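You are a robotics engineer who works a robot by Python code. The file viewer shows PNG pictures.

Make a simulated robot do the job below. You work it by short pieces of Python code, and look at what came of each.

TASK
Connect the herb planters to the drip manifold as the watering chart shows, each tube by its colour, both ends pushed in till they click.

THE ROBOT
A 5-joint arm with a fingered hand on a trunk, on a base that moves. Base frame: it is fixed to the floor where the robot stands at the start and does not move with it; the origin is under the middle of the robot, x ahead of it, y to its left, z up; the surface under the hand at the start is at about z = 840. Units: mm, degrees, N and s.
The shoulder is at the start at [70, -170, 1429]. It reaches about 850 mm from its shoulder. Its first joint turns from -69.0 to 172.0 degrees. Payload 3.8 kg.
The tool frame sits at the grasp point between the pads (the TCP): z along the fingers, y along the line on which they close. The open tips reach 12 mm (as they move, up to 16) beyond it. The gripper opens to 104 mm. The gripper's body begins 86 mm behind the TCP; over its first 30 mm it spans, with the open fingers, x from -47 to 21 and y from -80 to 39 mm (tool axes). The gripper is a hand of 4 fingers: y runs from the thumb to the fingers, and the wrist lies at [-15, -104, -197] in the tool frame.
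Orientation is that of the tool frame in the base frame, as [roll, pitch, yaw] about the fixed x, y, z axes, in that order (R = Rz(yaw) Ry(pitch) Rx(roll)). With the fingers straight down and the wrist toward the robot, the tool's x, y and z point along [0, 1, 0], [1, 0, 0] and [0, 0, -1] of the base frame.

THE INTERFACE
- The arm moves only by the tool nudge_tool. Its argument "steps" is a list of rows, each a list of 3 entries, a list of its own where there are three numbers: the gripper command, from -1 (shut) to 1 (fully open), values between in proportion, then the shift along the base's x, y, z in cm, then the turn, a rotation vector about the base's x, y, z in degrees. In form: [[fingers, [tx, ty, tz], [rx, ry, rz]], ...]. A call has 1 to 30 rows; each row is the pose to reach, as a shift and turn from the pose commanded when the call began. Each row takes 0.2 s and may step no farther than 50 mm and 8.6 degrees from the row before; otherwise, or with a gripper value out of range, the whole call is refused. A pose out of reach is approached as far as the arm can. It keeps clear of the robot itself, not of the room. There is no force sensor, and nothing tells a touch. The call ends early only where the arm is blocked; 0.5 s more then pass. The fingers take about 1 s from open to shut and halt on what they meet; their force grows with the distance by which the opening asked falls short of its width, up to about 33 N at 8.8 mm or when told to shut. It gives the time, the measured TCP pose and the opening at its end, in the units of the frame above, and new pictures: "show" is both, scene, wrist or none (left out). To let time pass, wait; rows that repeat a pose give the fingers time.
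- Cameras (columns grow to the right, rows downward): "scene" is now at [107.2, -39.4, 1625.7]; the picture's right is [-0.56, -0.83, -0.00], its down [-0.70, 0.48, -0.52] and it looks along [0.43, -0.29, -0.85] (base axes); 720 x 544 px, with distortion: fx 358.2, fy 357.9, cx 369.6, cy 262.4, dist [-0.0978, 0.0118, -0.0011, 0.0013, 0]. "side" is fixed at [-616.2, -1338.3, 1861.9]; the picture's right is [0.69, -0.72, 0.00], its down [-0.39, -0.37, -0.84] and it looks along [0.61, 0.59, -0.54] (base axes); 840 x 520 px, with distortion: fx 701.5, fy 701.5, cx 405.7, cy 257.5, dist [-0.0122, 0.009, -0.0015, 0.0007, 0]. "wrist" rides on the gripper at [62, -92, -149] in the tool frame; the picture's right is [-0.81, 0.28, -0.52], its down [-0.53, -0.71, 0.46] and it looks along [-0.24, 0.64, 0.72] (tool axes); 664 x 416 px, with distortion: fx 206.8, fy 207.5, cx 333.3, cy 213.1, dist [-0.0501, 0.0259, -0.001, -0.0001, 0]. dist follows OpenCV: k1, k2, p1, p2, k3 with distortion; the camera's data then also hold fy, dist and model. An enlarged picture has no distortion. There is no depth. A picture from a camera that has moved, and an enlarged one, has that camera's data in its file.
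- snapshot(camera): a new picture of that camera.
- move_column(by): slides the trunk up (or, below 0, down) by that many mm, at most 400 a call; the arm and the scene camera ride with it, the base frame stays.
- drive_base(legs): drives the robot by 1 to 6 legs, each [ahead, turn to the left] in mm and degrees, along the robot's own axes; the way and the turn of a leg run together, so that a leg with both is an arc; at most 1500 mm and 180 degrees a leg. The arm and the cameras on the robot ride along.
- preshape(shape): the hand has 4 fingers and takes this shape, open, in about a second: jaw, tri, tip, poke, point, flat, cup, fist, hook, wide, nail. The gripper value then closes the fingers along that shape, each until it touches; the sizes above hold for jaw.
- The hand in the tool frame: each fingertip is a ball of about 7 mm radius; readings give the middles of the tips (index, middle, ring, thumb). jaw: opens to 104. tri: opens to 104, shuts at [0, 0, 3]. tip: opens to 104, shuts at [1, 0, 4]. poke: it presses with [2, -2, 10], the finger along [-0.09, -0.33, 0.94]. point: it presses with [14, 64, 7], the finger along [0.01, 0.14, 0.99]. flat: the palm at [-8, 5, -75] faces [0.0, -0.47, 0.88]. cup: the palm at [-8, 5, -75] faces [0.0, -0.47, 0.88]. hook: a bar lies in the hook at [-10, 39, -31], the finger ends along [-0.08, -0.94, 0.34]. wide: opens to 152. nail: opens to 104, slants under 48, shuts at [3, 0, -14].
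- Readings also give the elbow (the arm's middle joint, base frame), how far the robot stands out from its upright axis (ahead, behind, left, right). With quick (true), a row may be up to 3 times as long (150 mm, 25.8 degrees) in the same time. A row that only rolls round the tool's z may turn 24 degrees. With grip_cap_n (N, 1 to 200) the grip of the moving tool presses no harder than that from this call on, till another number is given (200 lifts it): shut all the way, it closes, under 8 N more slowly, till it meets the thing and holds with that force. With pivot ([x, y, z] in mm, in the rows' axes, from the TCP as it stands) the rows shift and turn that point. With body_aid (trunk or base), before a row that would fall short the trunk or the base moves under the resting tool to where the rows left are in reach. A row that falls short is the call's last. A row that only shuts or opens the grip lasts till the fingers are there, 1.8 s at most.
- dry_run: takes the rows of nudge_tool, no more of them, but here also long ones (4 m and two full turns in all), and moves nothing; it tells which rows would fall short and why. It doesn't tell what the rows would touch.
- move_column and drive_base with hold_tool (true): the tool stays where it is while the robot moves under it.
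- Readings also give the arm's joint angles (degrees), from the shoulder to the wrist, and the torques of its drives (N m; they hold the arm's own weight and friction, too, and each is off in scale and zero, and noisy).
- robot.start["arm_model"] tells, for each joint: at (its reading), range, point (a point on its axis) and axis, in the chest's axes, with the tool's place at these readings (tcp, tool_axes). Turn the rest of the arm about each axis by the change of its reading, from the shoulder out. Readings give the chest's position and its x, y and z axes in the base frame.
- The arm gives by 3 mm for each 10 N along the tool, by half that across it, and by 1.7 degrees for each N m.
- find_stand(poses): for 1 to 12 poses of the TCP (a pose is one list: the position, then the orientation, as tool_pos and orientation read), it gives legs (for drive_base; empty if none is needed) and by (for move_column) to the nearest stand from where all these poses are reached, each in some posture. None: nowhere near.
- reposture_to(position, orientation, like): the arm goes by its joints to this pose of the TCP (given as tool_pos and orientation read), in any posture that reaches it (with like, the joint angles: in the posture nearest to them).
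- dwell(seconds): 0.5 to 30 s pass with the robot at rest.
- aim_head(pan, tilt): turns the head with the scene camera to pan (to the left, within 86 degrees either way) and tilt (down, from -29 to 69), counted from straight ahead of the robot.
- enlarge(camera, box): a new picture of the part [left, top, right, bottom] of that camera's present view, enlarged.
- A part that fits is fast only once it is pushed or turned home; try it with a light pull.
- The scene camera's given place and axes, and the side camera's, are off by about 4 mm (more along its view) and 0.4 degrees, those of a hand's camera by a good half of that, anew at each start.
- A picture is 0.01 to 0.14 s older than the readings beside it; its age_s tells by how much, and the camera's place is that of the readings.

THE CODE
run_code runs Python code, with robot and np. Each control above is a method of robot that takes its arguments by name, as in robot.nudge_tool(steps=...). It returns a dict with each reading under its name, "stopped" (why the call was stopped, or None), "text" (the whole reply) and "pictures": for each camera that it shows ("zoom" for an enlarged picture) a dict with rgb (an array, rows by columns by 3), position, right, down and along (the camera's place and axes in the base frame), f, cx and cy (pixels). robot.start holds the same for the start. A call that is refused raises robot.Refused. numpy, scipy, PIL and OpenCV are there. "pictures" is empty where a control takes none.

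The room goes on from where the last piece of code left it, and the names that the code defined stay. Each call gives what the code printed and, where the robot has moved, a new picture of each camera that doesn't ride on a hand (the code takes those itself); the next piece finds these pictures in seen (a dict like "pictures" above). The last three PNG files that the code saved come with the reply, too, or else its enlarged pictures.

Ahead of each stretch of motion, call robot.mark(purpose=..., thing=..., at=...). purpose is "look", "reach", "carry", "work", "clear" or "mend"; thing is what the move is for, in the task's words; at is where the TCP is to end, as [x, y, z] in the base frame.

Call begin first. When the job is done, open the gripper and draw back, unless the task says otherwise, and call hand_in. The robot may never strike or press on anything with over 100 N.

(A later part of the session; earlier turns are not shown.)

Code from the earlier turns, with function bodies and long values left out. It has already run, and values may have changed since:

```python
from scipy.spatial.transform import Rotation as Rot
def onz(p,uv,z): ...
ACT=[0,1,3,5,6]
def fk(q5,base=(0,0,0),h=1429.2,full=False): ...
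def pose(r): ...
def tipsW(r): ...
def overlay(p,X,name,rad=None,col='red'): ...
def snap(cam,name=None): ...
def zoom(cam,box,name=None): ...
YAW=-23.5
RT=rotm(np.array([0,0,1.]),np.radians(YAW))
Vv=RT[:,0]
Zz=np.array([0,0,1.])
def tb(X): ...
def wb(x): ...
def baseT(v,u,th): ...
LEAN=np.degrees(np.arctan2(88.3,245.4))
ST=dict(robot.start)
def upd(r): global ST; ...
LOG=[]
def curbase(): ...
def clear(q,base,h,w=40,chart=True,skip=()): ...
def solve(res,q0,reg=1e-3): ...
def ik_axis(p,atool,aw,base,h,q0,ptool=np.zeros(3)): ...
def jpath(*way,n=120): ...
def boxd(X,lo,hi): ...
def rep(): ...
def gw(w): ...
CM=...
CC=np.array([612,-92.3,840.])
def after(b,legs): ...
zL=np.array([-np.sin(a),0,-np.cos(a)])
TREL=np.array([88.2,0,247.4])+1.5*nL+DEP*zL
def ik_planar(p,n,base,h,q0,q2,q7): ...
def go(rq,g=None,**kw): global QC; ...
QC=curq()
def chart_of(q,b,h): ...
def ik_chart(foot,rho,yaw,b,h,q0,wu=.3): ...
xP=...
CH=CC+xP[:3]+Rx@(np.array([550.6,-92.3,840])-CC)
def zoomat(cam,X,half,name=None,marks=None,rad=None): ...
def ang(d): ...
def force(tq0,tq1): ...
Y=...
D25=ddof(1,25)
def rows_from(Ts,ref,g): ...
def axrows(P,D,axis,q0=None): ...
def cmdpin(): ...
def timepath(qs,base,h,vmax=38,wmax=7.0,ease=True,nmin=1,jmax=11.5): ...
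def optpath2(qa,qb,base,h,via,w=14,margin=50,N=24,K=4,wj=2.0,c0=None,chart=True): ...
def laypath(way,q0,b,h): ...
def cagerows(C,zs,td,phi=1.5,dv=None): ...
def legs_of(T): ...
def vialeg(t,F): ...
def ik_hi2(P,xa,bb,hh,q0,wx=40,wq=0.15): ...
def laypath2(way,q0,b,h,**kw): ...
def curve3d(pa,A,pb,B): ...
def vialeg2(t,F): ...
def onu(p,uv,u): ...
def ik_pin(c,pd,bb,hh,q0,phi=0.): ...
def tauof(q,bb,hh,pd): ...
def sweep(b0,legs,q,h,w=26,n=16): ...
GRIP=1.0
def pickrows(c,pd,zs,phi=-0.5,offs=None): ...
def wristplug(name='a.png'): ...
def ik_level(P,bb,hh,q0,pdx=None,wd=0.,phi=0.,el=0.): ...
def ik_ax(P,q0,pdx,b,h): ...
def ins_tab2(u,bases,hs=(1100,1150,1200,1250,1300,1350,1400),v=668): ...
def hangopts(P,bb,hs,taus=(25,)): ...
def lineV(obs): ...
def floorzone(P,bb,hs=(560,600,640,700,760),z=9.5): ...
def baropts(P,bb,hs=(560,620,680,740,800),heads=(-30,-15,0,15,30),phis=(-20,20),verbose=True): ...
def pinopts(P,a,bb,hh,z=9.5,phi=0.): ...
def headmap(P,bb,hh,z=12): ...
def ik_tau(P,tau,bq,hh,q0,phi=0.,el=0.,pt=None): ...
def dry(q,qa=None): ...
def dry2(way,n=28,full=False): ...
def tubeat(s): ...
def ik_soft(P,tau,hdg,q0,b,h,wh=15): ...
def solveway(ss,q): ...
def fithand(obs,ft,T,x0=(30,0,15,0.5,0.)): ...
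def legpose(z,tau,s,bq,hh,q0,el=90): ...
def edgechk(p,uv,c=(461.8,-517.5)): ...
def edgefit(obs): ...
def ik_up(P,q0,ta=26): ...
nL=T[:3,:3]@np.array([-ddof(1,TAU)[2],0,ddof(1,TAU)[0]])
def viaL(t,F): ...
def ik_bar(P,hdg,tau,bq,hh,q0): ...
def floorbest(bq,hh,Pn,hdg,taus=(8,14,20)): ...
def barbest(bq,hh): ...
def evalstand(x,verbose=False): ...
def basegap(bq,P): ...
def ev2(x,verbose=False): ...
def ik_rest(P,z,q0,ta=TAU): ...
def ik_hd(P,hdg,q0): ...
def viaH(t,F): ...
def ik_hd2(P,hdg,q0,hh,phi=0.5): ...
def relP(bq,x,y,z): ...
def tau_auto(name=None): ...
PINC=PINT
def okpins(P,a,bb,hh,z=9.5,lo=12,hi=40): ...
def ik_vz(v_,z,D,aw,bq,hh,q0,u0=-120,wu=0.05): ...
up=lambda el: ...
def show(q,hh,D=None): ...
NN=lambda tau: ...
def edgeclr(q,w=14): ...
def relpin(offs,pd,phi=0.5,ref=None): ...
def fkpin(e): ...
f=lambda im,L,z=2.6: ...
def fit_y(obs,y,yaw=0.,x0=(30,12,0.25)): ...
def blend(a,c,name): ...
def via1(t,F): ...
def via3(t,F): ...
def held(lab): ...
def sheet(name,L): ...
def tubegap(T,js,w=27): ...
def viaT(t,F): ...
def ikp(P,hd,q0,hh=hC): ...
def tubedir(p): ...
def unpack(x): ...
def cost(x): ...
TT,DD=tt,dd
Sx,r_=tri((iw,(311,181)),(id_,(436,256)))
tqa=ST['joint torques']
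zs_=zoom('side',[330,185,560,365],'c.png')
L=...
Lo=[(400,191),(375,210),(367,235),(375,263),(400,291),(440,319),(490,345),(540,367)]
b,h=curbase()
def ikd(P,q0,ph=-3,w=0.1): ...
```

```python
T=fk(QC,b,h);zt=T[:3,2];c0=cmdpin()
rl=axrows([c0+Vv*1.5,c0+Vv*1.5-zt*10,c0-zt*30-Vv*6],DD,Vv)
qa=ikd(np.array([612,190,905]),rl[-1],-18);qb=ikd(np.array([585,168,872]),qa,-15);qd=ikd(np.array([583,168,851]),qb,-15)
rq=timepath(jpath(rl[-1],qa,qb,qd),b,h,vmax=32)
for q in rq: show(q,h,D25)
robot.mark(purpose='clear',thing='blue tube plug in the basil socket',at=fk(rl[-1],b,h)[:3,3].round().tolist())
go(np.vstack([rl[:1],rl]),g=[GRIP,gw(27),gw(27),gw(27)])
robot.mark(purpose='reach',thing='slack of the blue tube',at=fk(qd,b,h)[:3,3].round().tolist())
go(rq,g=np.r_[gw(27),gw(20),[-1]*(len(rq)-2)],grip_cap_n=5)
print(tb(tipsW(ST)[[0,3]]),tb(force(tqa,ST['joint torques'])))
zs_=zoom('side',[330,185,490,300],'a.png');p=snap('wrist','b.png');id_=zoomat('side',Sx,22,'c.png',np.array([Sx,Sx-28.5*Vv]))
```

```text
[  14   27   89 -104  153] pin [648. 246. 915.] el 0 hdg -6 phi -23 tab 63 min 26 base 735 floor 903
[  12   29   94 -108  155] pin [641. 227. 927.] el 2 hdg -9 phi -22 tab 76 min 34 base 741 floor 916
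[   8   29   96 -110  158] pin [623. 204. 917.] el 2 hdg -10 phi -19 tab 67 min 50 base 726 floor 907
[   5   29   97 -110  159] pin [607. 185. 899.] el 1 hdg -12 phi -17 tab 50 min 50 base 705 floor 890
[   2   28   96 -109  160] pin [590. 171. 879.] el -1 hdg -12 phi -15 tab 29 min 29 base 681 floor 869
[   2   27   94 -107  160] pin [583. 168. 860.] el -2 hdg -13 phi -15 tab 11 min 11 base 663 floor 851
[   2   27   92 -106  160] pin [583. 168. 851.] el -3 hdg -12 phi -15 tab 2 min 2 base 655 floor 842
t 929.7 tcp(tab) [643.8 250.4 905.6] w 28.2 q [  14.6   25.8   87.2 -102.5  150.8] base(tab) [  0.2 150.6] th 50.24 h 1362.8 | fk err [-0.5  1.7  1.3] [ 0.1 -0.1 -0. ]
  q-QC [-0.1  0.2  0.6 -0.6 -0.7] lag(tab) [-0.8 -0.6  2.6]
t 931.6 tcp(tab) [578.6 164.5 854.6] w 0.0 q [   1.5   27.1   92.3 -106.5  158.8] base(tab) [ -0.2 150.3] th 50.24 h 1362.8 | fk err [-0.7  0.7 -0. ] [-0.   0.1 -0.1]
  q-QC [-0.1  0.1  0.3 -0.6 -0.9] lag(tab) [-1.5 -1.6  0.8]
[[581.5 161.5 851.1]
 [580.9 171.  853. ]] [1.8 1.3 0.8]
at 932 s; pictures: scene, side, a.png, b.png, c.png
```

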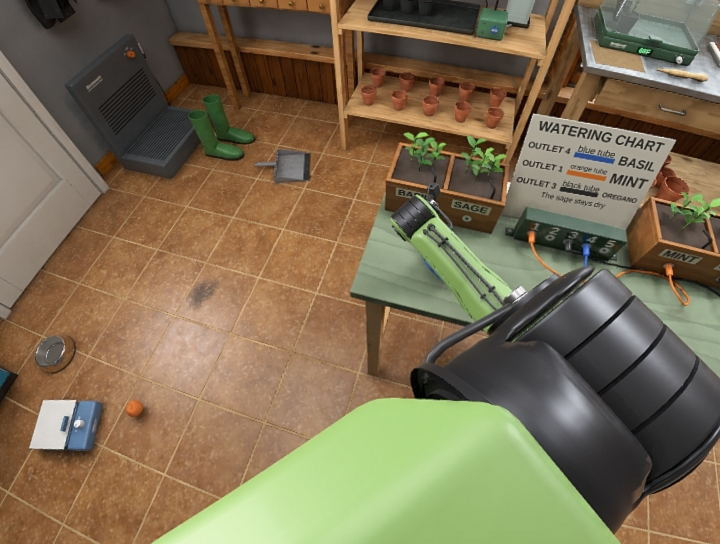

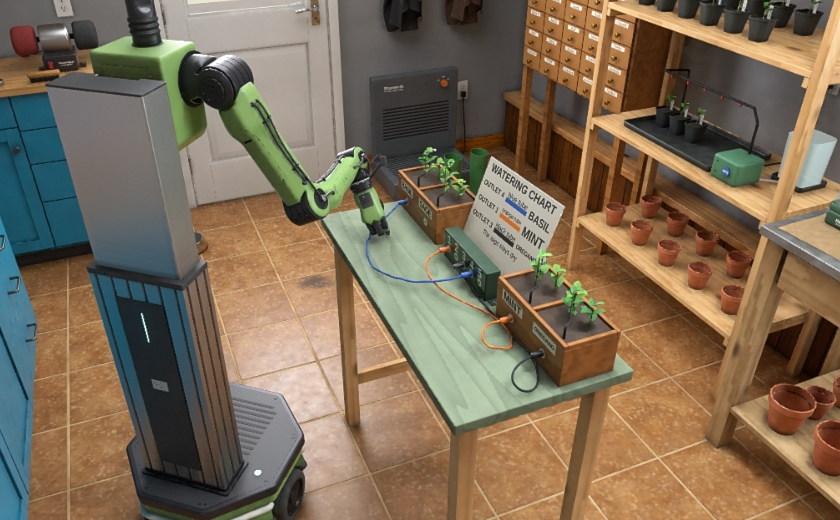

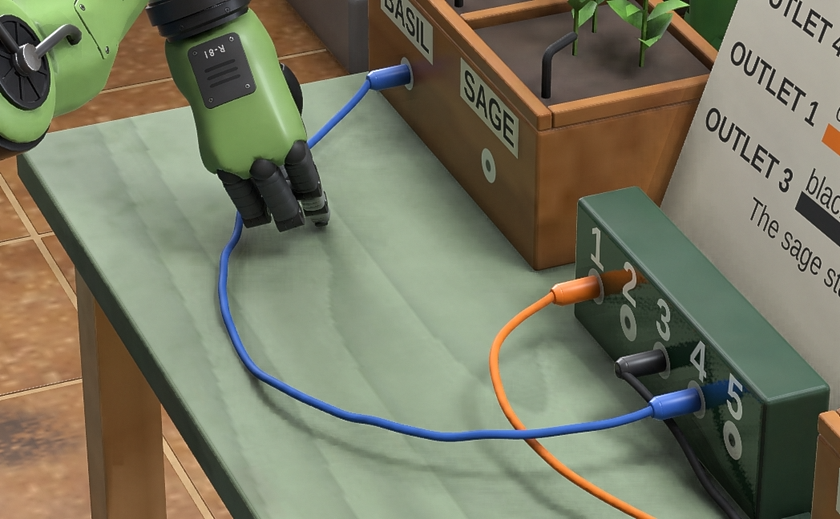

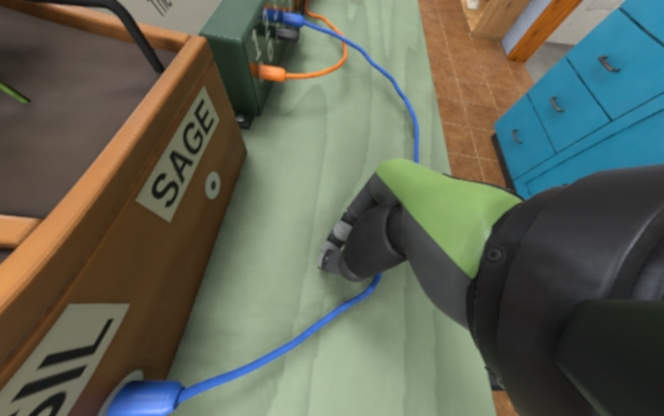

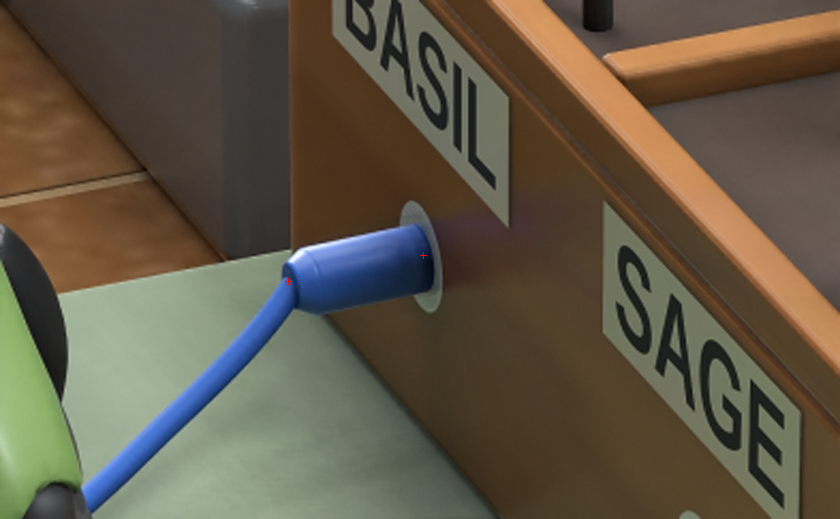

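```python
qs=[QC]
for s_ in (0.08,0.25,0.45,0.65,0.83,0.95,1):
    qs.append(ikd(np.array([583,168,851.3])+s_*np.array([-25,112,0]),qs[-1],-15,w=0.05))
rq=np.array(qs[1:])
for q in rq: show(q,h,D25)
robot.mark(purpose='work',thing='slack of the blue tube, out of the chart\'s place',at=fk(rq[-1],b,h)[:3,3].round().tolist())
go(rq)
print(tb(tipsW(ST)[[0,3]]),tb(force(tqa,ST['joint torques'])))
zs_=zoom('side',[330,185,490,300],'a.png');p=snap('wrist','b.png')
```

```text
[   3   26   91 -107  158] pin [581. 177. 851.] el -4 hdg -12 phi -15 tab 2 min 2 base 656 floor 842
[   6   24   90 -108  156] pin [577. 196. 851.] el -7 hdg -11 phi -15 tab 2 min 2 base 657 floor 842
[   9   22   88 -110  153] pin [572. 218. 851.] el -10 hdg -10 phi -15 tab 2 min 2 base 658 floor 842
[  11   21   86 -110  144] pin [567. 241. 851.] el -14 hdg -2 phi -15 tab 1 min 1 base 657 floor 841
[  13   20   84 -110  134] pin [562. 261. 851.] el -19 hdg 7 phi -15 tab 1 min 1 base 657 floor 841
[  15   19   82 -110  125] pin [559. 274. 851.] el -23 hdg 16 phi -15 tab 1 min 1 base 657 floor 841
[  17   19   80 -110  119] pin [558. 280. 851.] el -26 hdg 21 phi -16 tab 1 min 1 base 657 floor 841
Traceback (most recent call last):
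  File "code515", line 7, in <module>
    go(rq)
    ~~^^^^
  File "code48", line 18, in go
    b,h=curbase();r=run(rq,g,ref=fk(QC,b,h),**kw)
                    ~~~^^^^^^^^^^^^^^^^^^^^^^^^^^
  File "code48", line 14, in run
    r=upd(robot.nudge_tool(steps=rows,show=show,**kw));rep()
          ~~~~~~~~~~~~~~~~^^^^^^^^^^^^^^^^^^^^^^^^^^^
Refused: row 4 steps farther than a row can; nothing moved
at 932 s; pictures: scene, side
```

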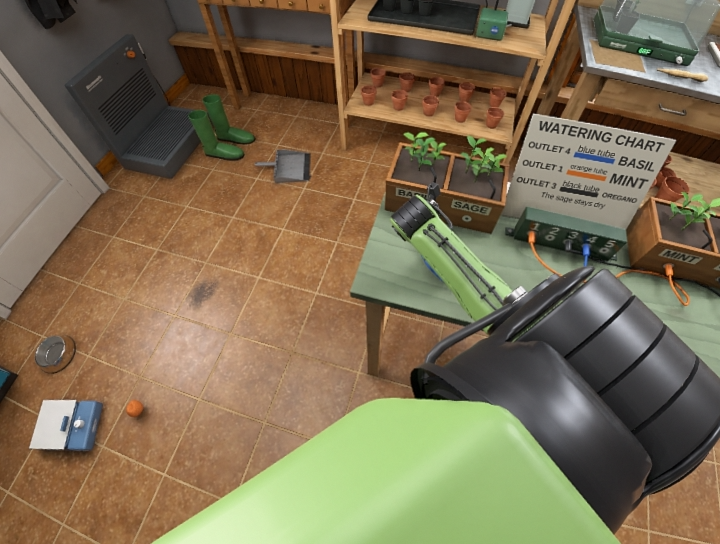

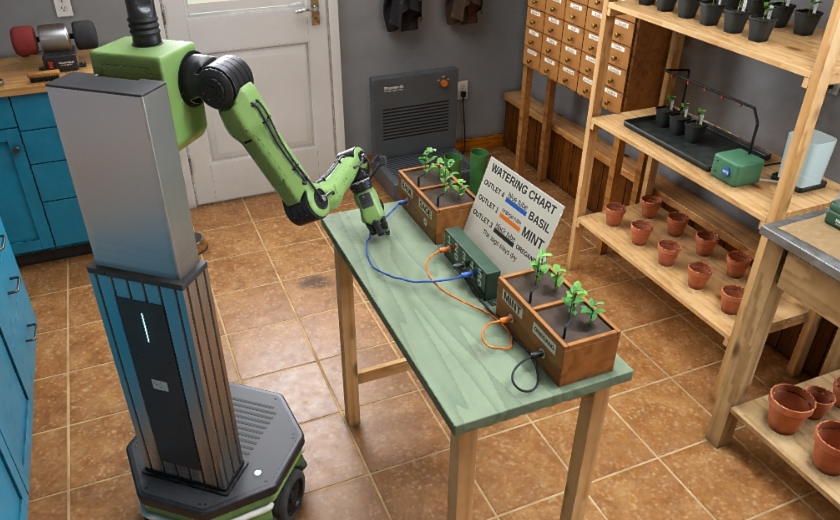

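```python
qs=[QC]
for s_ in np.linspace(0,1,12)[1:]:
    qs.append(ikd(np.array([583,168,851.3])+s_*np.array([-25,112,0.6]),qs[-1],-15-5*s_,w=0.15))
rq=timepath(np.array(qs),b,h,vmax=22,wmax=6)
for q in rq: show(q,h,D25)
go(rq)
print(tb(tipsW(ST)[[0,3]]),tb(force(tqa,ST['joint torques'])))
zs_=zoom('side',[330,185,490,300],'a.png');p=snap('wrist','b.png')
```

```text
[   3   26   92 -106  159] pin [581. 178. 851.] el -4 hdg -12 phi -16 tab 2 min 2 base 655 floor 842
[   4   24   91 -107  157] pin [577. 196. 851.] el -6 hdg -11 phi -16 tab 2 min 2 base 655 floor 842
[   7   23   90 -108  156] pin [572. 217. 852.] el -8 hdg -10 phi -17 tab 1 min 1 base 655 floor 841
[   9   21   89 -109  154] pin [567. 238. 852.] el -10 hdg -9 phi -18 tab 1 min 1 base 656 floor 841
[  11   19   87 -109  153] pin [563. 259. 852.] el -12 hdg -8 phi -19 tab 1 min 1 base 655 floor 841
[  13   18   86 -109  152] pin [559. 274. 852.] el -13 hdg -7 phi -20 tab 1 min 1 base 654 floor 841
[  13   17   85 -109  152] pin [558. 280. 852.] el -13 hdg -7 phi -20 tab 1 min 1 base 654 floor 841
t 933.7 tcp(tab) [555.9 275.6 856.8] w 0.0 q [  13.5   17.2   85.8 -109.9  151. ] base(tab) [  0.6 149.9] th 50.23 h 1362.7 | fk err [0.9 2.1 1.1] [0.  0.  0.1]
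  q-QC [ 0.2  0.1  0.4 -0.6 -1. ] lag(tab) [0.2 0.6 3.2]
[[559.  271.4 852.5]
 [559.8 282.6 856.7]] [ 8.6 -5.   1.3]
at 934 s; pictures: scene, side, a.png, b.png
```

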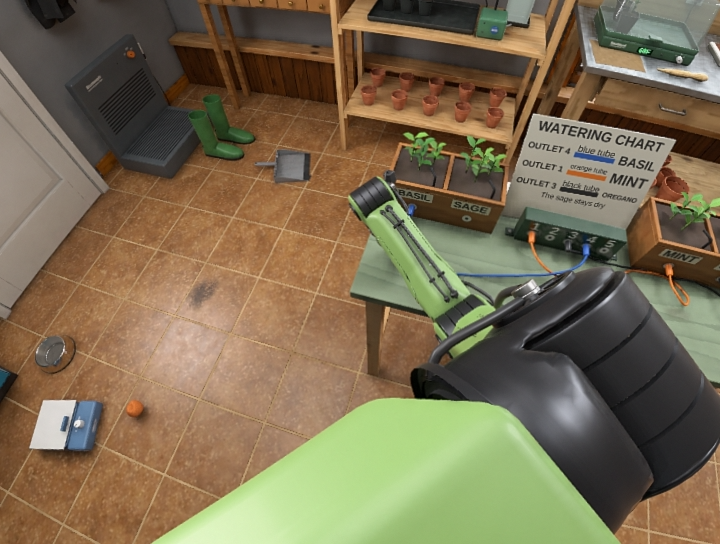

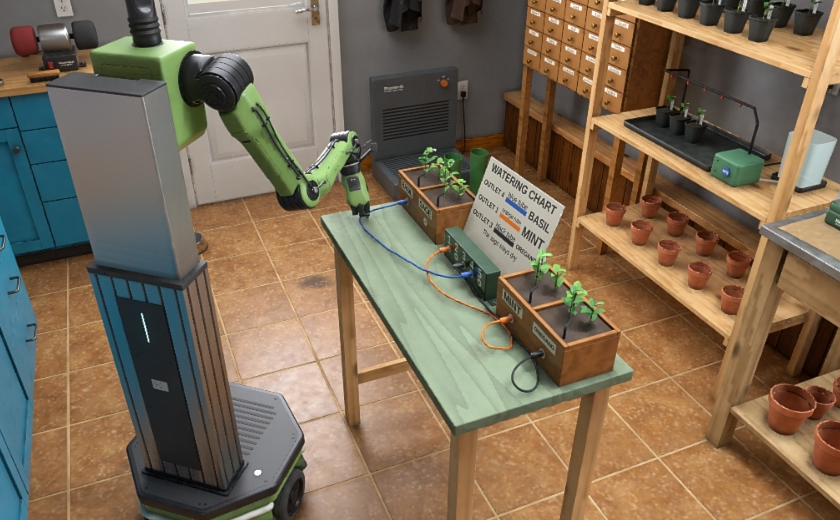

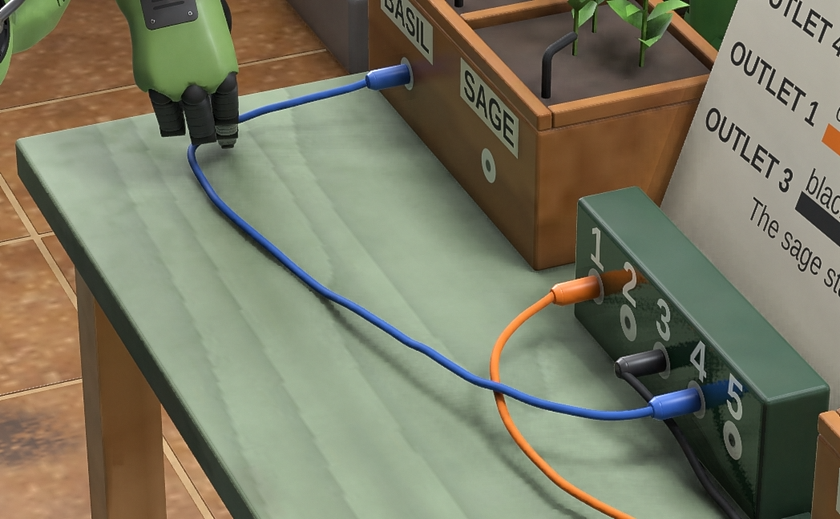

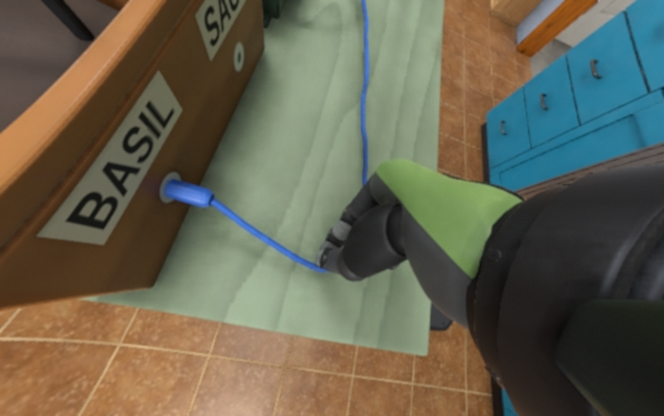

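```python
def cpt(x,k): return wb(CC+x[:3]+Rot.from_rotvec(np.radians(x[3:])).apply(np.array(CM[k])-CC))
pts=np.array([cpt(xP,k) for k in CM])
zc=zoomat('side',(pts[0]+pts[1]+pts[2]+pts[3])/4,110,'a.png',pts)
zc2=zoomat('scene',(pts[0]+pts[1]+pts[2]+pts[3])/4,110,'b.png',pts)
F0=np.array([763.5,-118.9,840.]);Y=np.array([0,1.,0]) if 'Y' not in globals() else Y
RP=Rot.from_rotvec(np.radians(xP[3:])).as_matrix()
a_=np.radians(LEAN);GR=np.array([208*np.sin(a_)+1.5*np.cos(a_),0,208*np.cos(a_)-1.5*np.sin(a_)])
PG=wb(F0+RP@GR);nG=wb(RP@nL);print(tb(PG),Y,RT.round(2))
ytool=np.array([0,1.,0])
WP=[([763.5,-122,979],4.2,1484),([660,-120,979],3,1484),([555,-117,965],2,1484),([470,-105,905],0.5,1484),([400,-98,840],0,1484),([528,-96,840],0,1484)]
for st in [(95,35,2),(105,35,2),(105,45,0),(105,55,0),(105,30,4),(105,60,-2)]:
    bb=baseT(*st);qg,e=ik_axis(PG,ytool,nG,bb,1345,[65,1,35,-70,-10]);Tg=fk(qg,bb,1345)
    M=np.eye(4);M[:3,:3]=RT@RP;M[:3,3]=wb(F0);REL=np.linalg.inv(Tg)@M
    print(st,'grip',qg.round(),e.round(1),'x_z %.1f'%np.degrees(np.arcsin(Tg[2,0])));q=qg
    for f_,yw,hh in WP:
        q,e=ik_chart(np.array(f_,float),0,yw,bb,hh,q);p_,Rm=chart_of(q,bb,hh);print('    ',q.round(),p_.round(),np.degrees(Rot.from_matrix(Rm).as_rotvec()).round(1))
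```

```text
[ 833.7 -115.4 1035.8] [ 291.  -306.4  418.6] [[ 0.9  0.4  0. ]
 [-0.4  0.9  0. ]
 [ 0.   0.   1. ]]
(95, 35, 2) grip [ 51.   2.  61. -74.  -5.] 0.0 x_z -3.9
     [ 52.   2.  59. -74.  -5.] [ 763. -122.  979.] [ 0.3 -0.   4.2]
     [ 34.   2.  94. -91.  -3.] [ 660. -121.  979.] [ 0.7 -0.   3. ]
     [  18.    2.  118. -100.   -2.] [ 555. -120.  965.] [ 1.1 -0.   2. ]
     [ -1.   3. 129. -91.   1.] [ 470. -111.  905.] [2.6 0.  0.6]
     [-18.   2. 130. -75.   3.] [ 400. -106.  840.] [3.7 0.  0.2]
     [  4.   2. 109. -76.   2.] [ 528. -104.  840.] [3.5 0.  0.2]
(105, 35, 2) grip [ 49.   2.  65. -76.  -5.] 0.0 x_z -3.9
     [ 50.   2.  64. -76.  -5.] [ 763. -122.  979.] [ 0.3 -0.   4.2]
     [ 33.   2.  97. -92.  -3.] [ 660. -121.  979.] [ 0.7 -0.   3. ]
     [  17.    2.  120. -100.   -1.] [ 555. -120.  965.] [ 1.1 -0.   2. ]
     [ -2.   3. 131. -92.   1.] [ 470. -112.  905.] [2.6 0.  0.6]
     [-20.   2. 132. -75.   3.] [ 400. -106.  840.] [3.7 0.  0.2]
     [  2.   2. 111. -77.   2.] [ 528. -104.  840.] [3.6 0.  0.2]
(105, 45, 0) grip [ 50.   0.  62. -75.  -6.] 0.0 x_z -3.8
     [ 51.   0.  61. -75.  -6.] [ 763. -123.  979.] [ 0.3 -0.   4.2]
     [ 34.   1.  95. -92.  -5.] [ 660. -121.  979.] [ 0.7 -0.   3. ]
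     [  18.    1.  119. -100.   -4.] [ 555. -120.  965.] [ 1. -0.  2.]
     [ -1.   1. 130. -91.  -1.] [ 470. -111.  905.] [ 2.3 -0.   0.6]
     [-19.   1. 131. -75.  -0.] [ 400. -105.  840.] [3.1 0.  0.2]
     [  3.   1. 110. -76.  -1.] [ 528. -103.  840.] [3.3 0.  0.2]
(105, 55, 0) grip [ 50.   1.  62. -75.  -7.] 0.0 x_z -4.8
     [ 51.   1.  61. -75.  -7.] [ 763. -123.  979.] [ 0.3 -0.   4.2]
     [ 34.   2.  95. -91.  -5.] [ 660. -121.  979.] [ 0.5 -0.   3. ]
     [  18.    2.  119. -100.   -4.] [ 555. -119.  965.] [ 0.8 -0.   2. ]
     [ -1.   2. 130. -91.  -1.] [ 470. -110.  905.] [ 2.  -0.   0.6]
     [-19.   3. 131. -75.   0.] [ 400. -105.  840.] [2.9 0.  0.1]
     [  3.   2. 110. -76.  -1.] [ 528. -103.  840.] [3.1 0.  0.2]
(105, 30, 4) grip [ 48.   3.  67. -77.  -4.] 0.0 x_z -4.5
     [ 48.   3.  66. -77.  -4.] [ 763. -122.  979.] [ 0.3 -0.   4.2]
     [ 32.   4.  98. -93.  -2.] [ 660. -121.  979.] [ 0.6 -0.   3. ]
     [  16.    4.  122. -101.    0.] [ 555. -120.  965.] [ 1.1 -0.   2. ]
     [ -3.   5. 132. -92.   4.] [ 470. -112.  905.] [2.8 0.  0.6]
     [-21.   5. 132. -74.   6.] [ 400. -108.  840.] [4.3 0.1 0.2]
     [  1.   4. 112. -77.   4.] [ 528. -104.  840.] [3.8 0.  0.2]
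(105, 60, -2) grip [ 52.  -1.  60. -74.  -8.] 0.0 x_z -4.2
     [ 52.  -1.  59. -73.  -8.] [ 763. -123.  979.] [ 0.3 -0.   4.2]
     [ 34.  -0.  93. -91.  -7.] [ 660. -121.  979.] [ 0.6 -0.   3. ]
     [ 19.   0. 118. -99.  -6.] [ 555. -119.  965.] [ 0.8 -0.   2. ]
     [ -0.   1. 129. -91.  -4.] [ 470. -110.  905.] [ 1.9 -0.   0.6]
     [-18.   0. 130. -75.  -3.] [ 400. -103.  840.] [ 2.4 -0.   0.1]
     [  4.  -0. 109. -76.  -3.] [ 528. -102.  840.] [ 2.9 -0.   0.1]
at 934 s; pictures: a.png, b.png
```

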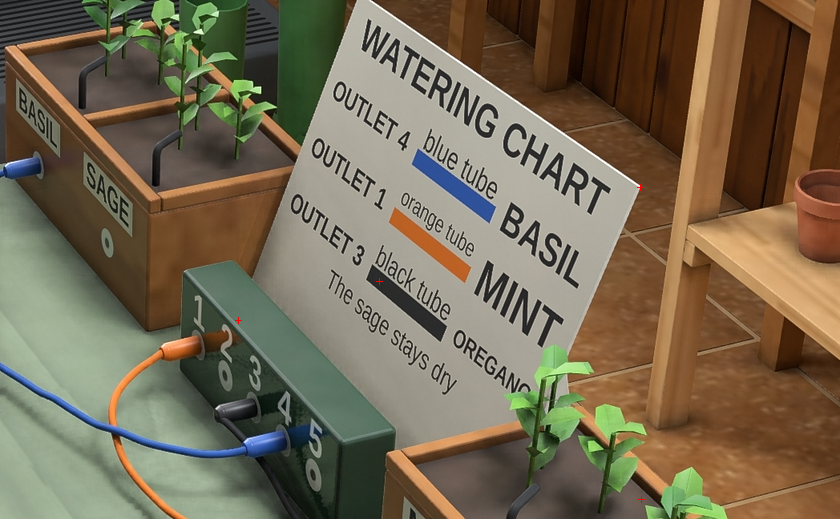

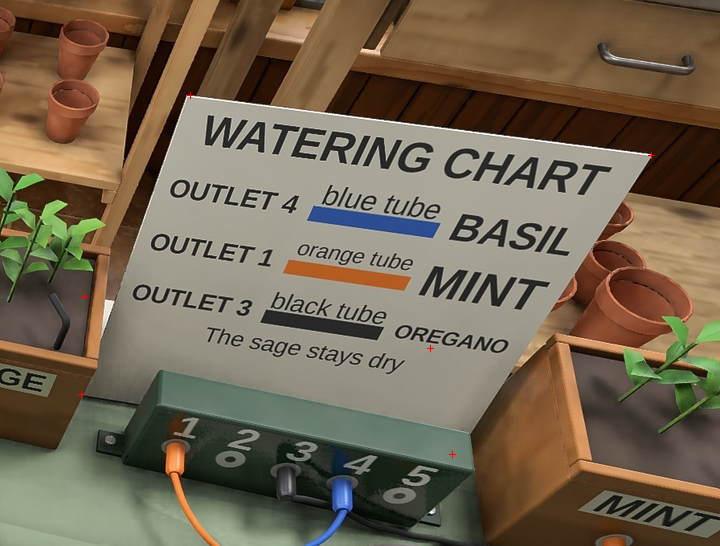

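```python
Y=np.array([0,1.,0]);a_=np.radians(LEAN);nL=np.array([np.cos(a_),0,-np.sin(a_)]);zL=np.array([-np.sin(a_),0,-np.cos(a_)])
for e in LOG:
    if 54<e['time_s']<83: T=pose(e);print(e['time_s'],'hand lean %.1f'%np.degrees(-np.arcsin(T[2,1])),'yaw %.1f'%ang(T[:3,1]),end=' | ')
print()
for st,hg in [((105,55,0),1345),((125,55,0),1345),((125,55,0),1320)]:
  for ln in (19.8,14):
    nG=wb(RP@np.array([np.cos(np.radians(ln)),0,-np.sin(np.radians(ln))]))
    bb=baseT(*st);qg,e=ik_axis(PG,ytool,nG,bb,hg,[65,1,35,-70,-10]);Tg=fk(qg,bb,hg)
    M=np.eye(4);M[:3,:3]=RT@RP;M[:3,3]=wb(F0);REL=np.linalg.inv(Tg)@M
    print(st,hg,ln,'grip',qg.round(),e.round(1),'x_z %.1f'%np.degrees(np.arcsin(Tg[2,0])));q=qg
    for f_,yw,hh in WP:
        q,e=ik_chart(np.array(f_,float),0,yw,bb,hh,q);p_,Rm=chart_of(q,bb,hh);print('    ',q.round(),p_.round(),np.degrees(Rot.from_matrix(Rm).as_rotvec()).round(1))
```

```text
55.5 hand lean 19.9 yaw 7.0 | 57.0 hand lean 19.7 yaw 6.8 | 58.6 hand lean 19.8 yaw 6.9 | 62.8 hand lean 14.9 yaw 7.6 | 64.3 hand lean 14.2 yaw 12.5 | 65.8 hand lean 12.7 yaw 12.3 | 67.0 hand lean 14.2 yaw 12.7 | 68.6 hand lean 11.8 yaw 10.7 | 69.7 hand lean 11.1 yaw 9.8 | 70.9 hand lean 11.0 yaw 9.8 | 72.0 hand lean 11.1 yaw 9.8 | 73.3 hand lean 9.9 yaw 9.7 | 82.1 hand lean 9.9 yaw 9.7 | 
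(105, 55, 0) 1345 19.8 grip [ 77.   1.  11. -69.  -6.] 4.6 x_z -2.3
     [ 77.   1.  11. -69.  -7.] [ 763. -122.  979.] [ 0.4 -0.3  4.2]
     [ 79.   2.   3. -74.  -6.] [ 682. -128.  975.] [ 1.  10.3  3. ]
     [ 74.   4.   3. -80.  -7.] [ 600. -150.  954.] [ 1.2 20.7  1.8]
     [ 65.   4.   3. -77.  -6.] [ 525. -143.  881.] [ 1.3 27.3  0.4]
     [ 56.   0.   3. -71.  -3.] [ 457. -100.  803.] [ 2.2 30.7  0.6]
     [ 62.   0.   3. -66.  -2.] [565. -97. 821.] [ 2.2 19.   0.5]
(105, 55, 0) 1345 14 grip [ 65.   1.  36. -77.  -6.] 0.0 x_z -3.0
     [ 66.   1.  33. -76.  -7.] [ 763. -122.  979.] [ 0.4 -0.   4.2]
     [  43.    1.   81. -101.   -5.] [ 660. -121.  979.] [ 0.3 -0.   3. ]
     [  27.    2.  109. -113.   -4.] [ 555. -118.  965.] [ 0.4 -0.   2. ]
     [   9.    2.  122. -108.   -2.] [ 470. -108.  905.] [ 1.3 -0.   0.5]
     [ -8.   1. 127. -95.  -1.] [ 400. -102.  840.] [1.9 0.  0. ]
     [ 12.   1. 103. -92.  -1.] [ 528. -100.  840.] [ 2.2 -0.   0. ]
(125, 55, 0) 1345 19.8 grip [ 66.   1.  35. -83.  -6.] 0.0 x_z -2.4
     [ 67.   1.  32. -82.  -7.] [ 763. -122.  979.] [ 0.4 -0.   4.2]
     [  44.    1.   81. -107.   -5.] [ 660. -120.  979.] [ 0.2 -0.   3. ]
     [  26.    2.  106. -114.   -4.] [ 567. -121.  944.] [-0.1 -1.   2.2]
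     [   9.    1.  123. -114.   -2.] [ 471. -107.  903.] [ 1.  -0.3  0.5]
     [  -8.    1.  127. -102.   -1.] [ 400. -102.  840.] [ 1.6 -0.   0. ]
     [ 13.   1. 103. -98.  -1.] [ 528. -100.  840.] [ 1.8 -0.   0. ]
(125, 55, 0) 1345 14 grip [ 59.   1.  49. -84.  -6.] 0.0 x_z -3.1
     [ 59.   1.  48. -84.  -7.] [ 763. -122.  979.] [ 0.4 -0.   4.2]
     [  40.    2.   88. -104.   -5.] [ 660. -121.  979.] [ 0.3 -0.   3. ]
     [  24.    2.  113. -114.   -4.] [ 557. -118.  962.] [ 0.3 -0.2  2. ]
     [   6.    2.  126. -109.   -2.] [ 470. -108.  905.] [ 1.3 -0.   0.5]
     [-12.   1. 130. -95.  -1.] [ 400. -103.  840.] [1.9 0.  0. ]
     [  9.   1. 107. -93.  -1.] [ 528. -101.  840.] [ 2.2 -0.   0. ]
(125, 55, 0) 1320 19.8 grip [ 67.   1.  37. -87.  -6.] 0.0 x_z -2.4
     [ 67.   1.  32. -82.  -7.] [ 763. -122.  979.] [ 0.4 -0.   4.2]
     [  44.    1.   81. -107.   -5.] [ 660. -120.  979.] [ 0.2 -0.   3. ]
     [  26.    2.  106. -114.   -4.] [ 567. -121.  944.] [-0.1 -1.   2.2]
     [   9.    1.  123. -114.   -2.] [ 471. -107.  903.] [ 1.  -0.3  0.5]
     [  -8.    1.  127. -102.   -1.] [ 400. -102.  840.] [ 1.6 -0.   0. ]
     [ 13.   1. 103. -98.  -1.] [ 528. -100.  840.] [ 1.8 -0.   0. ]
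(125, 55, 0) 1320 14 grip [ 60.   1.  51. -88.  -7.] 0.0 x_z -3.1
     [ 59.   1.  48. -84.  -7.] [ 763. -122.  979.] [ 0.3 -0.   4.2]
     [  40.    2.   88. -104.   -5.] [ 660. -121.  979.] [ 0.3 -0.   3. ]
     [  24.    2.  113. -114.   -4.] [ 557. -118.  962.] [ 0.3 -0.2  2. ]
     [   6.    2.  126. -109.   -2.] [ 470. -108.  905.] [ 1.3 -0.   0.5]
     [-12.   1. 130. -95.  -1.] [ 400. -103.  840.] [1.9 0.  0. ]
     [  9.   1. 107. -93.  -1.] [ 528. -101.  840.] [ 2.2 -0.   0. ]
at 934 s; pictures: none, as the robot has not moved
```

```python
b,h=curbase();bq=b;ST2=(125,42,2.5);bb=baseT(*ST2)
best=[]
for a1 in np.arange(-150,100,2.):
    a2=bb[2]-b[2]-a1
    e1=np.array(after(b,[[1,a1],[0,a2]])[:2])-b[:2];e2=np.array(after(b,[[0,a1],[1,a2]])[:2])-b[:2]
    try: d=np.linalg.solve(np.c_[e1,e2],np.array(bb[:2])-b[:2])
    except Exception: continue
    best.append((abs(d).sum()+250*np.radians(abs(a1)+abs(a2)),a1,a2,d))
best.sort(key=lambda x:x[0])
for x in best[:3]: print(np.round(x[0]),x[1],round(x[2],1),x[3].round())
_,a1,a2,d=best[0];LEGS=[[round(d[0],1),round(a1,1)],[round(d[1],1),round(a2,1)]]
path=[after(b,[[LEGS[0][0]*s,LEGS[0][1]*s]]) for s in np.linspace(0,1,8)];path+=[after(path[-1],[[LEGS[1][0]*s,LEGS[1][1]*s]]) for s in np.linspace(0,1,8)]
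print([(*tb([p_[0],p_[1],0])[:2].round().astype(int).tolist(),round(p_[2]-YAW)) for p_ in path])
ln=17;nG=wb(RP@np.array([np.cos(np.radians(ln)),0,-np.sin(np.radians(ln))]))
qg,e=ik_axis(PG,ytool,nG,bb,h,[65,1,35,-70,-10]);print('grip',qg.round(),e)
qv,e=ik_axis(PG+Zz*105-Vv*2,ytool,nG,bb,h,qg);print('above',qv.round(),e)
qt=np.array([30,3,100,-100,-3.]);bq=bb;show(qt,h)
print('transit clearance',min(min(v[0] for v in clear(qt,p_,h,w=70).values()) for p_ in path),'legs',min(basegap(p_,c_) for p_ in path for c_ in ((464,274),(464,320),(461,-517))))
bq=b
T=fk(QC,b,h);q1=ikd(tb(cmdpin())+[2,-7,10],QC,-20,0.15);q2=ikd(tb(cmdpin())+[2,-10,45],q1,-20,0.15)
P=optpath2(q2,qt,b,h,None,w=70,N=16,K=3);rq=timepath(np.vstack([QC,q1,P]),b,h,vmax=40,wmax=8)
for q in rq[::2]: show(q,h)
print(len(rq),robot.dry_run(steps=rows_from([fk(x,b,h) for x in rq],fk(QC,b,h),[GRIP]*len(rq)))['text'][:150])
```

```text
873.0 -48.0 0.3 [-287.  375.]
878.0 -46.0 -1.7 [-292.  378.]
883.0 -50.0 2.3 [-283.  372.]
[(1, 150, 50), (-27, 120, 43), (-59, 94, 37), (-93, 71, 30), (-130, 53, 23), (-169, 39, 16), (-209, 31, 9), (-250, 27, 2), (-250, 27, 2), (-196, 29, 2), (-143, 31, 2), (-89, 33, 2), (-36, 35, 2), (18, 37, 2), (72, 40, 2), (125, 42, 3)]
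grip [ 59.   2.  46. -84.  -5.] 1.6117470964207295e-05
above [ 66.   3.  52. -98.  -6.] 6.469786302844996e-06
[  30    3  100 -100   -3] pin [ 712. -117. 1031.] el -29 hdg 103 phi -7 tab 183 min 75 base 768 floor 1022
transit clearance 59 legs 127.6842941517174
[  11   19   90 -110  149] pin [560. 272. 865.] el -11 hdg 2 phi -20 tab 14 min 14 base 667 floor 854
[   8   21  101 -110  138] pin [559. 272. 899.] el -8 hdg 16 phi -21 tab 48 min 48 base 699 floor 888
[   9   21  103 -110  122] pin [557. 295. 919.] el -9 hdg 31 phi -20 tab 68 min 68 base 719 floor 908
[  11   20  105 -109  106] pin [553. 318. 937.] el -11 hdg 47 phi -19 tab 86 min 86 base 735 floor 926
[  14   19  105 -108   91] pin [548. 340. 950.] el -12 hdg 62 phi -18 tab 100 min 90 base 742 floor 940
[  16   17  105 -106   75] pin [543. 364. 962.] el -13 hdg 77 phi -17 tab 113 min 93 base 743 floor 952
[  19   15  105 -104   59] pin [537. 387. 975.] el -15 hdg 92 phi -15 tab 132 min 105 base 746 floor 965
[  21   12  104 -103   44] pin [531. 410. 990.] el -17 hdg 107 phi -12 tab 155 min 120 base 749 floor 980
[  24    9  103 -102   28] pin [ 525.  432. 1004.] el -21 hdg 122 phi -10 tab 178 min 148 base 754 floor 995
[  27    6  102 -101   12] pin [ 519.  454. 1018.] el -25 hdg 136 phi -8 tab 199 min 183 base 761 floor 1009
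[  30    3  100 -100   -1] pin [ 513.  474. 1029.] el -29 hdg 149 phi -7 tab 209 min 209 base 767 floor 1020
22 every row is in reach
fingertips at the last pose, as now bent (base frame): [[662.0, 237.0, 1032.0], [666.0, 231.0, 1094.0], [672.0, 217.0, 1102.0],
at 934 s; pictures: scene, side
```

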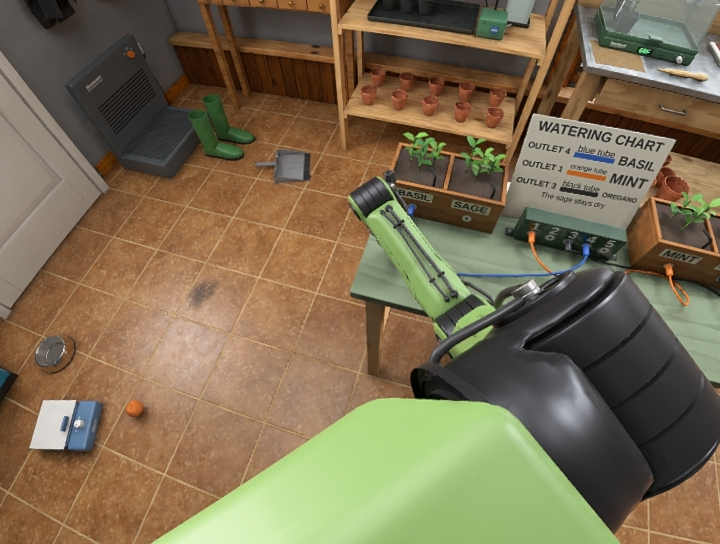

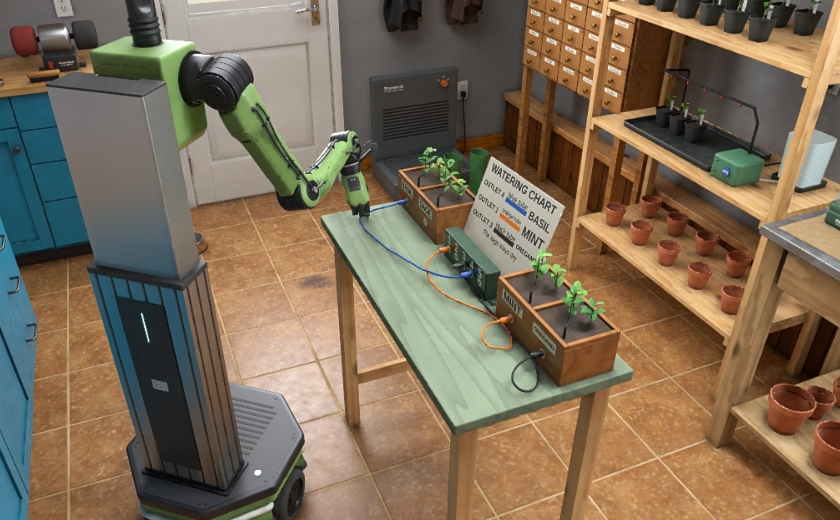

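```python
qt=np.array([34,3,106,-108,-4.]);bq=bb;show(qt,h);bq=b
dv=np.array(bb[:2])-b[:2];hd=np.degrees(np.arctan2(dv[1],dv[0]));LEGS=[[0,round(hd-b[2],1)],[round(np.hypot(*dv),1),0],[0,round(bb[2]-hd,1)]];print(LEGS)
path=[];c_=b
for L_ in LEGS:
    path+=[after(c_,[[L_[0]*s,L_[1]*s]]) for s in np.linspace(0,1,12)];c_=path[-1]
mc=min((min((v[0],k) for k,v in clear(qt,p_,h,w=104).items())) for p_ in path);print('transit clearance',mc,'legs',min(basegap(p_,c_) for p_ in path for c_ in ((464,274),(464,320),(461,-517))))
P=optpath2(q2,qt,b,h,None,w=30,N=16,K=3);rq=timepath(np.vstack([QC,q1,P]),b,h,vmax=40,wmax=8)
assert mc[0]>40
robot.mark(purpose='clear',thing='slack of the blue tube',at=fk(qt,b,h)[:3,3].round().tolist())
go(rq,g=np.r_[[-1]*5,np.linspace(-1,gw(66),len(rq)-5)])
zs_=zoom('side',[330,185,490,300],'a.png')
```

```text
[  34    3  106 -108   -4] pin [ 706. -116. 1086.] el -30 hdg 103 phi -5 tab 197 min 101 base 784 floor 1036
[[0, np.float64(-91.2)], [np.float64(164.7), 0], [0, np.float64(43.4)]]
transit clearance (43, 'plantsR') legs 95.74525412772599
t 938.6 tcp(tab) [ 509.1  472.9 1090.5] w 64.9 q [  34.2    3.   106.4 -108.6   -5. ] base(tab) [  0.3 149.5] th 50.24 h 1362.2 | fk err [-0.2  0.4  1.9] [ 0.  -0.2 -0.2]
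  q-QC [ 0.2 -0.   0.4 -0.6 -1. ] lag(tab) [-0.5 -1.4  2.8]
at 939 s; pictures: scene, side, a.png
```

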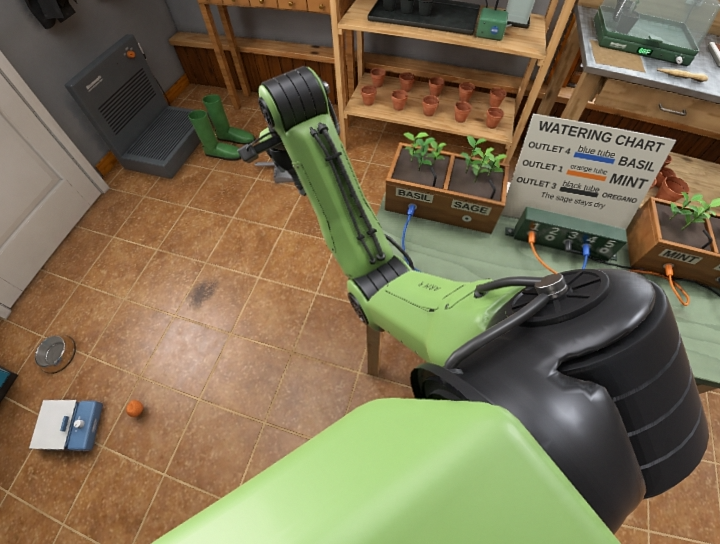

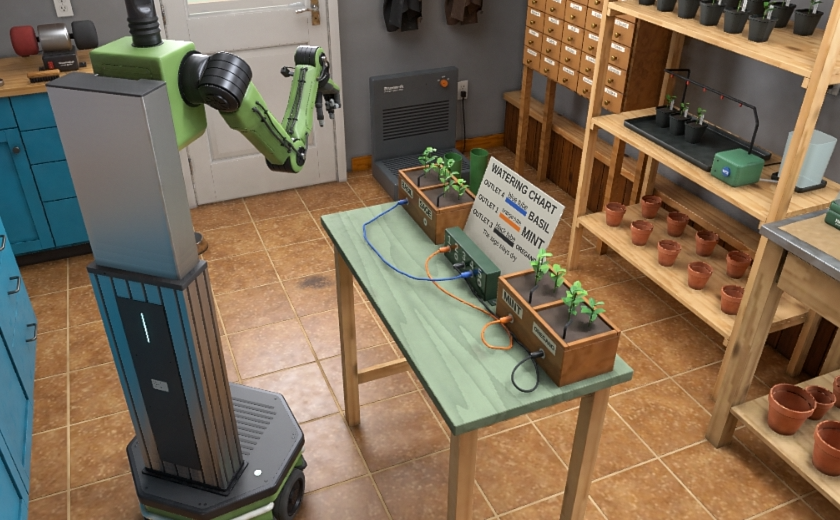

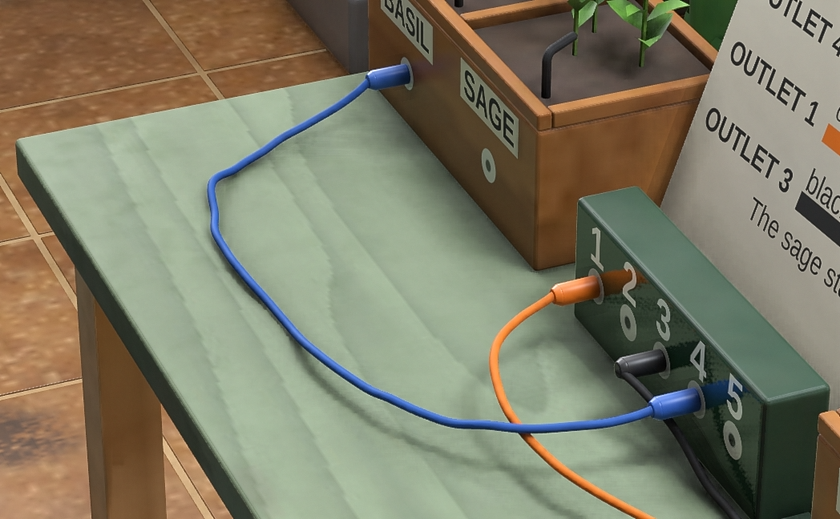

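```python
print([tb(onz(zs_,uv,843))[:2].round().astype(int).tolist() for uv in [(213,182),(216,232),(250,283),(300,340)]],'shadow',[tb(onz(zs_,uv,840))[:2].round().astype(int).tolist() for uv in [(300,348),(330,385),(380,425),(450,463)]])
robot.mark(purpose='reach',thing='watering chart, to put it back',at=PG.round().tolist())
b,h=curbase();dv=np.array(bb[:2])-b[:2];hd=np.degrees(np.arctan2(dv[1],dv[0]));LEGS=[[0,float(round(hd-b[2],1))],[float(round(np.hypot(*dv),1)),0],[0,float(round(bb[2]-hd,1))]]
upd(robot.drive_base(legs=LEGS));rep()
upd(robot.preshape(shape='jaw'));GRIP=1.0;rep();print(ST['fingertips'])
p=snap('wrist');overlay(p,pts,'a.png',None)
```

```text
[[535, 234], [516, 173], [514, 107], [519, 33]] shadow [[518, 30], [520, -15], [531, -65], [553, -116]]
t 946.0 tcp(tab) [ 705.  -119.4 1092.6] w 65.0 q [  34.     3.   106.4 -108.4   -4.9] base(tab) [123.6  41. ] th 2.28 h 1362.8 | fk err [-0.8 -0.1 -1. ] [0.  0.1 0.1]
t 946.9 tcp(tab) [ 704.9 -119.7 1092.4] w 99.8 q [  34.     3.   106.4 -108.3   -4.9] base(tab) [123.9  41.4] th 2.23 h 1362.8 | fk err [-0.2 -0.1 -0.7] [-0.  -0.1  0. ]
[[5.1, 58.4, 3.3], [-11.4, 50.9, 4.0], [-26.9, 51.6, 1.5], [0.3, -58.6, 1.4]]
at 947 s; pictures: scene, side, a.png
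```

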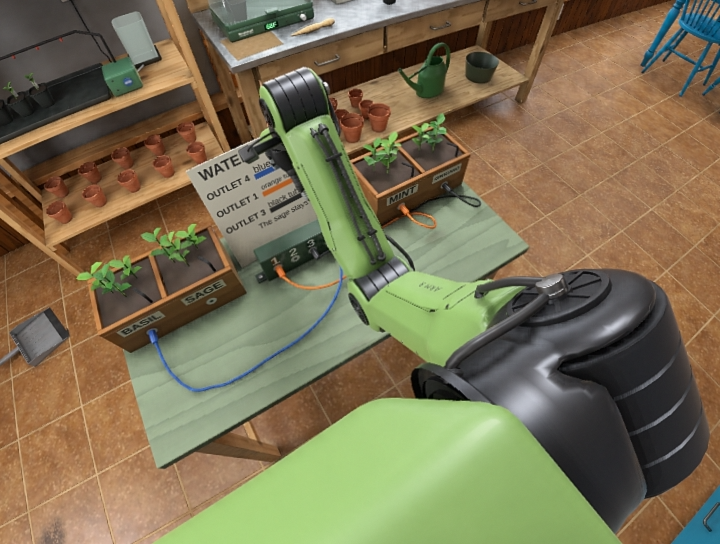

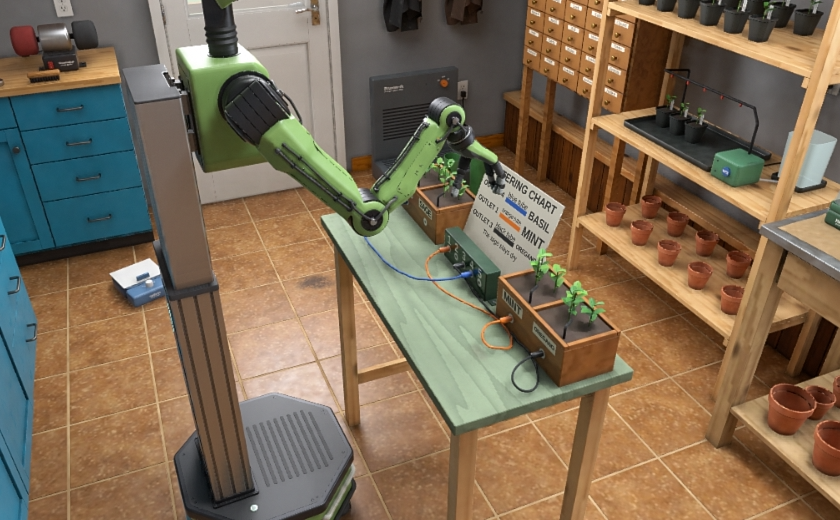

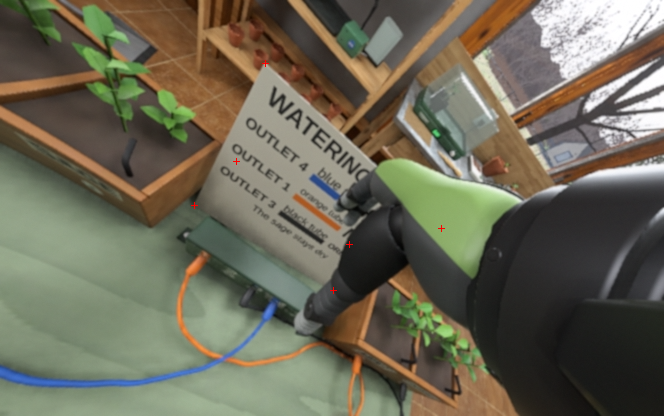

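```python
b,h=curbase();bq=b
lagz=wb([-1,0,2.5])
W=[]
q=QC
for v_,z_,l_ in ((760,1128,17),(815,1143,17),(842,1118,17),(842,1075,17),(834,1033,17)):
    n_=wb(RP@np.array([np.cos(np.radians(l_)),0,-np.sin(np.radians(l_))]))
    q,e=ik_axis(wb([v_,-115.4,z_])-lagz,ytool,n_,b,h,q);W.append(q);print(q.round(),round(e,2))
P=jpath(QC,*W);rq=timepath(P,b,h,vmax=32)
def sheetgap(q,w):
    T,js=fk(q,b,h,True);a=w/2
    H=np.array([[6,a+7,4,8],[-28,a+8,0,8],[0,-a-7,2,8],[6,a*.6+32,-42,11],[-30,a*.6+32,-42,11],[0,-a*.6-30,-48,12],[-8,5,-85,10]]);X=tb(H[:,:3]@T[:3,:3].T+T[:3,3])
    L=(X-F0)@RP;L=np.c_[L@nL,L[:,1],L@-zL];return (boxd(L,[0,-160,0],[3,160,263])-H[:,3]).round()
gs=np.r_[np.linspace(95,62,4),[62]*(len(rq)-4)]
for q,w_ in zip(rq,gs): print(tb(fk(q,b,h)[:3,3]).round(),sheetgap(q,w_))
```

```text
[  52.    2.   80. -111.   -5.] 0.0
[  63.    2.   59. -101.   -5.] 0.0
[ 67.   2.  44. -91.  -5.] 0.0
[ 64.   2.  42. -85.  -5.] 0.0
[ 60.   2.  43. -82.  -5.] 0.0
[ 719. -118. 1098.] [ 65.  66. 172.  67.  69. 182. 138.]
[ 741. -116. 1112.] [ 54.  54. 152.  58.  60. 162. 127.]
[ 762. -115. 1126.] [ 44.  45. 131.  56.  58. 147. 122.]
[ 790. -115. 1138.] [ 35.  38. 106.  64.  66. 132. 124.]
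[ 818. -115. 1139.] [ 28.  34.  84.  71.  73. 117. 122.]
[ 838. -115. 1123.] [ 20.  26.  58.  64.  66.  93. 106.]
[ 844. -115. 1093.] [20. 21. 37. 49. 51. 64. 78.]
[ 842. -115. 1061.] [28. 29. 29. 38. 38. 41. 47.]
[ 837. -115. 1040.] [31. 32. 26. 38. 38. 35. 25.]
[ 835. -115. 1031.] [32. 32. 25. 39. 39. 34. 16.]
at 947 s; pictures: none, as the robot has not moved
```

```python
go(rq,g=[gw(x) for x in gs])
print(tb(tipsW(ST)).round())
zc=zoomat('side',PG,60,'a.png',pts);p=snap('wrist');overlay(p,pts,'b.png',None)
```

```text
t 949.6 tcp(tab) [ 835.2 -115.1 1031.4] w 60.7 q [ 59.5   2.1  43.3 -82.3  -6.2] base(tab) [123.8  41.4] th 2.23 h 1362.8 | fk err [-1.4  0.3 -0.5] [0.1 0.1 0. ]
  q-QC [-0.2 -0.   0.5 -0.4 -1. ] lag(tab) [-1.1 -0.   0.4]
[[ 869. -107. 1017.]
 [ 872. -123. 1018.]
 [ 875. -138. 1022.]
 [ 797. -119. 1040.]]
at 950 s; pictures: scene, side, a.png, b.png
```

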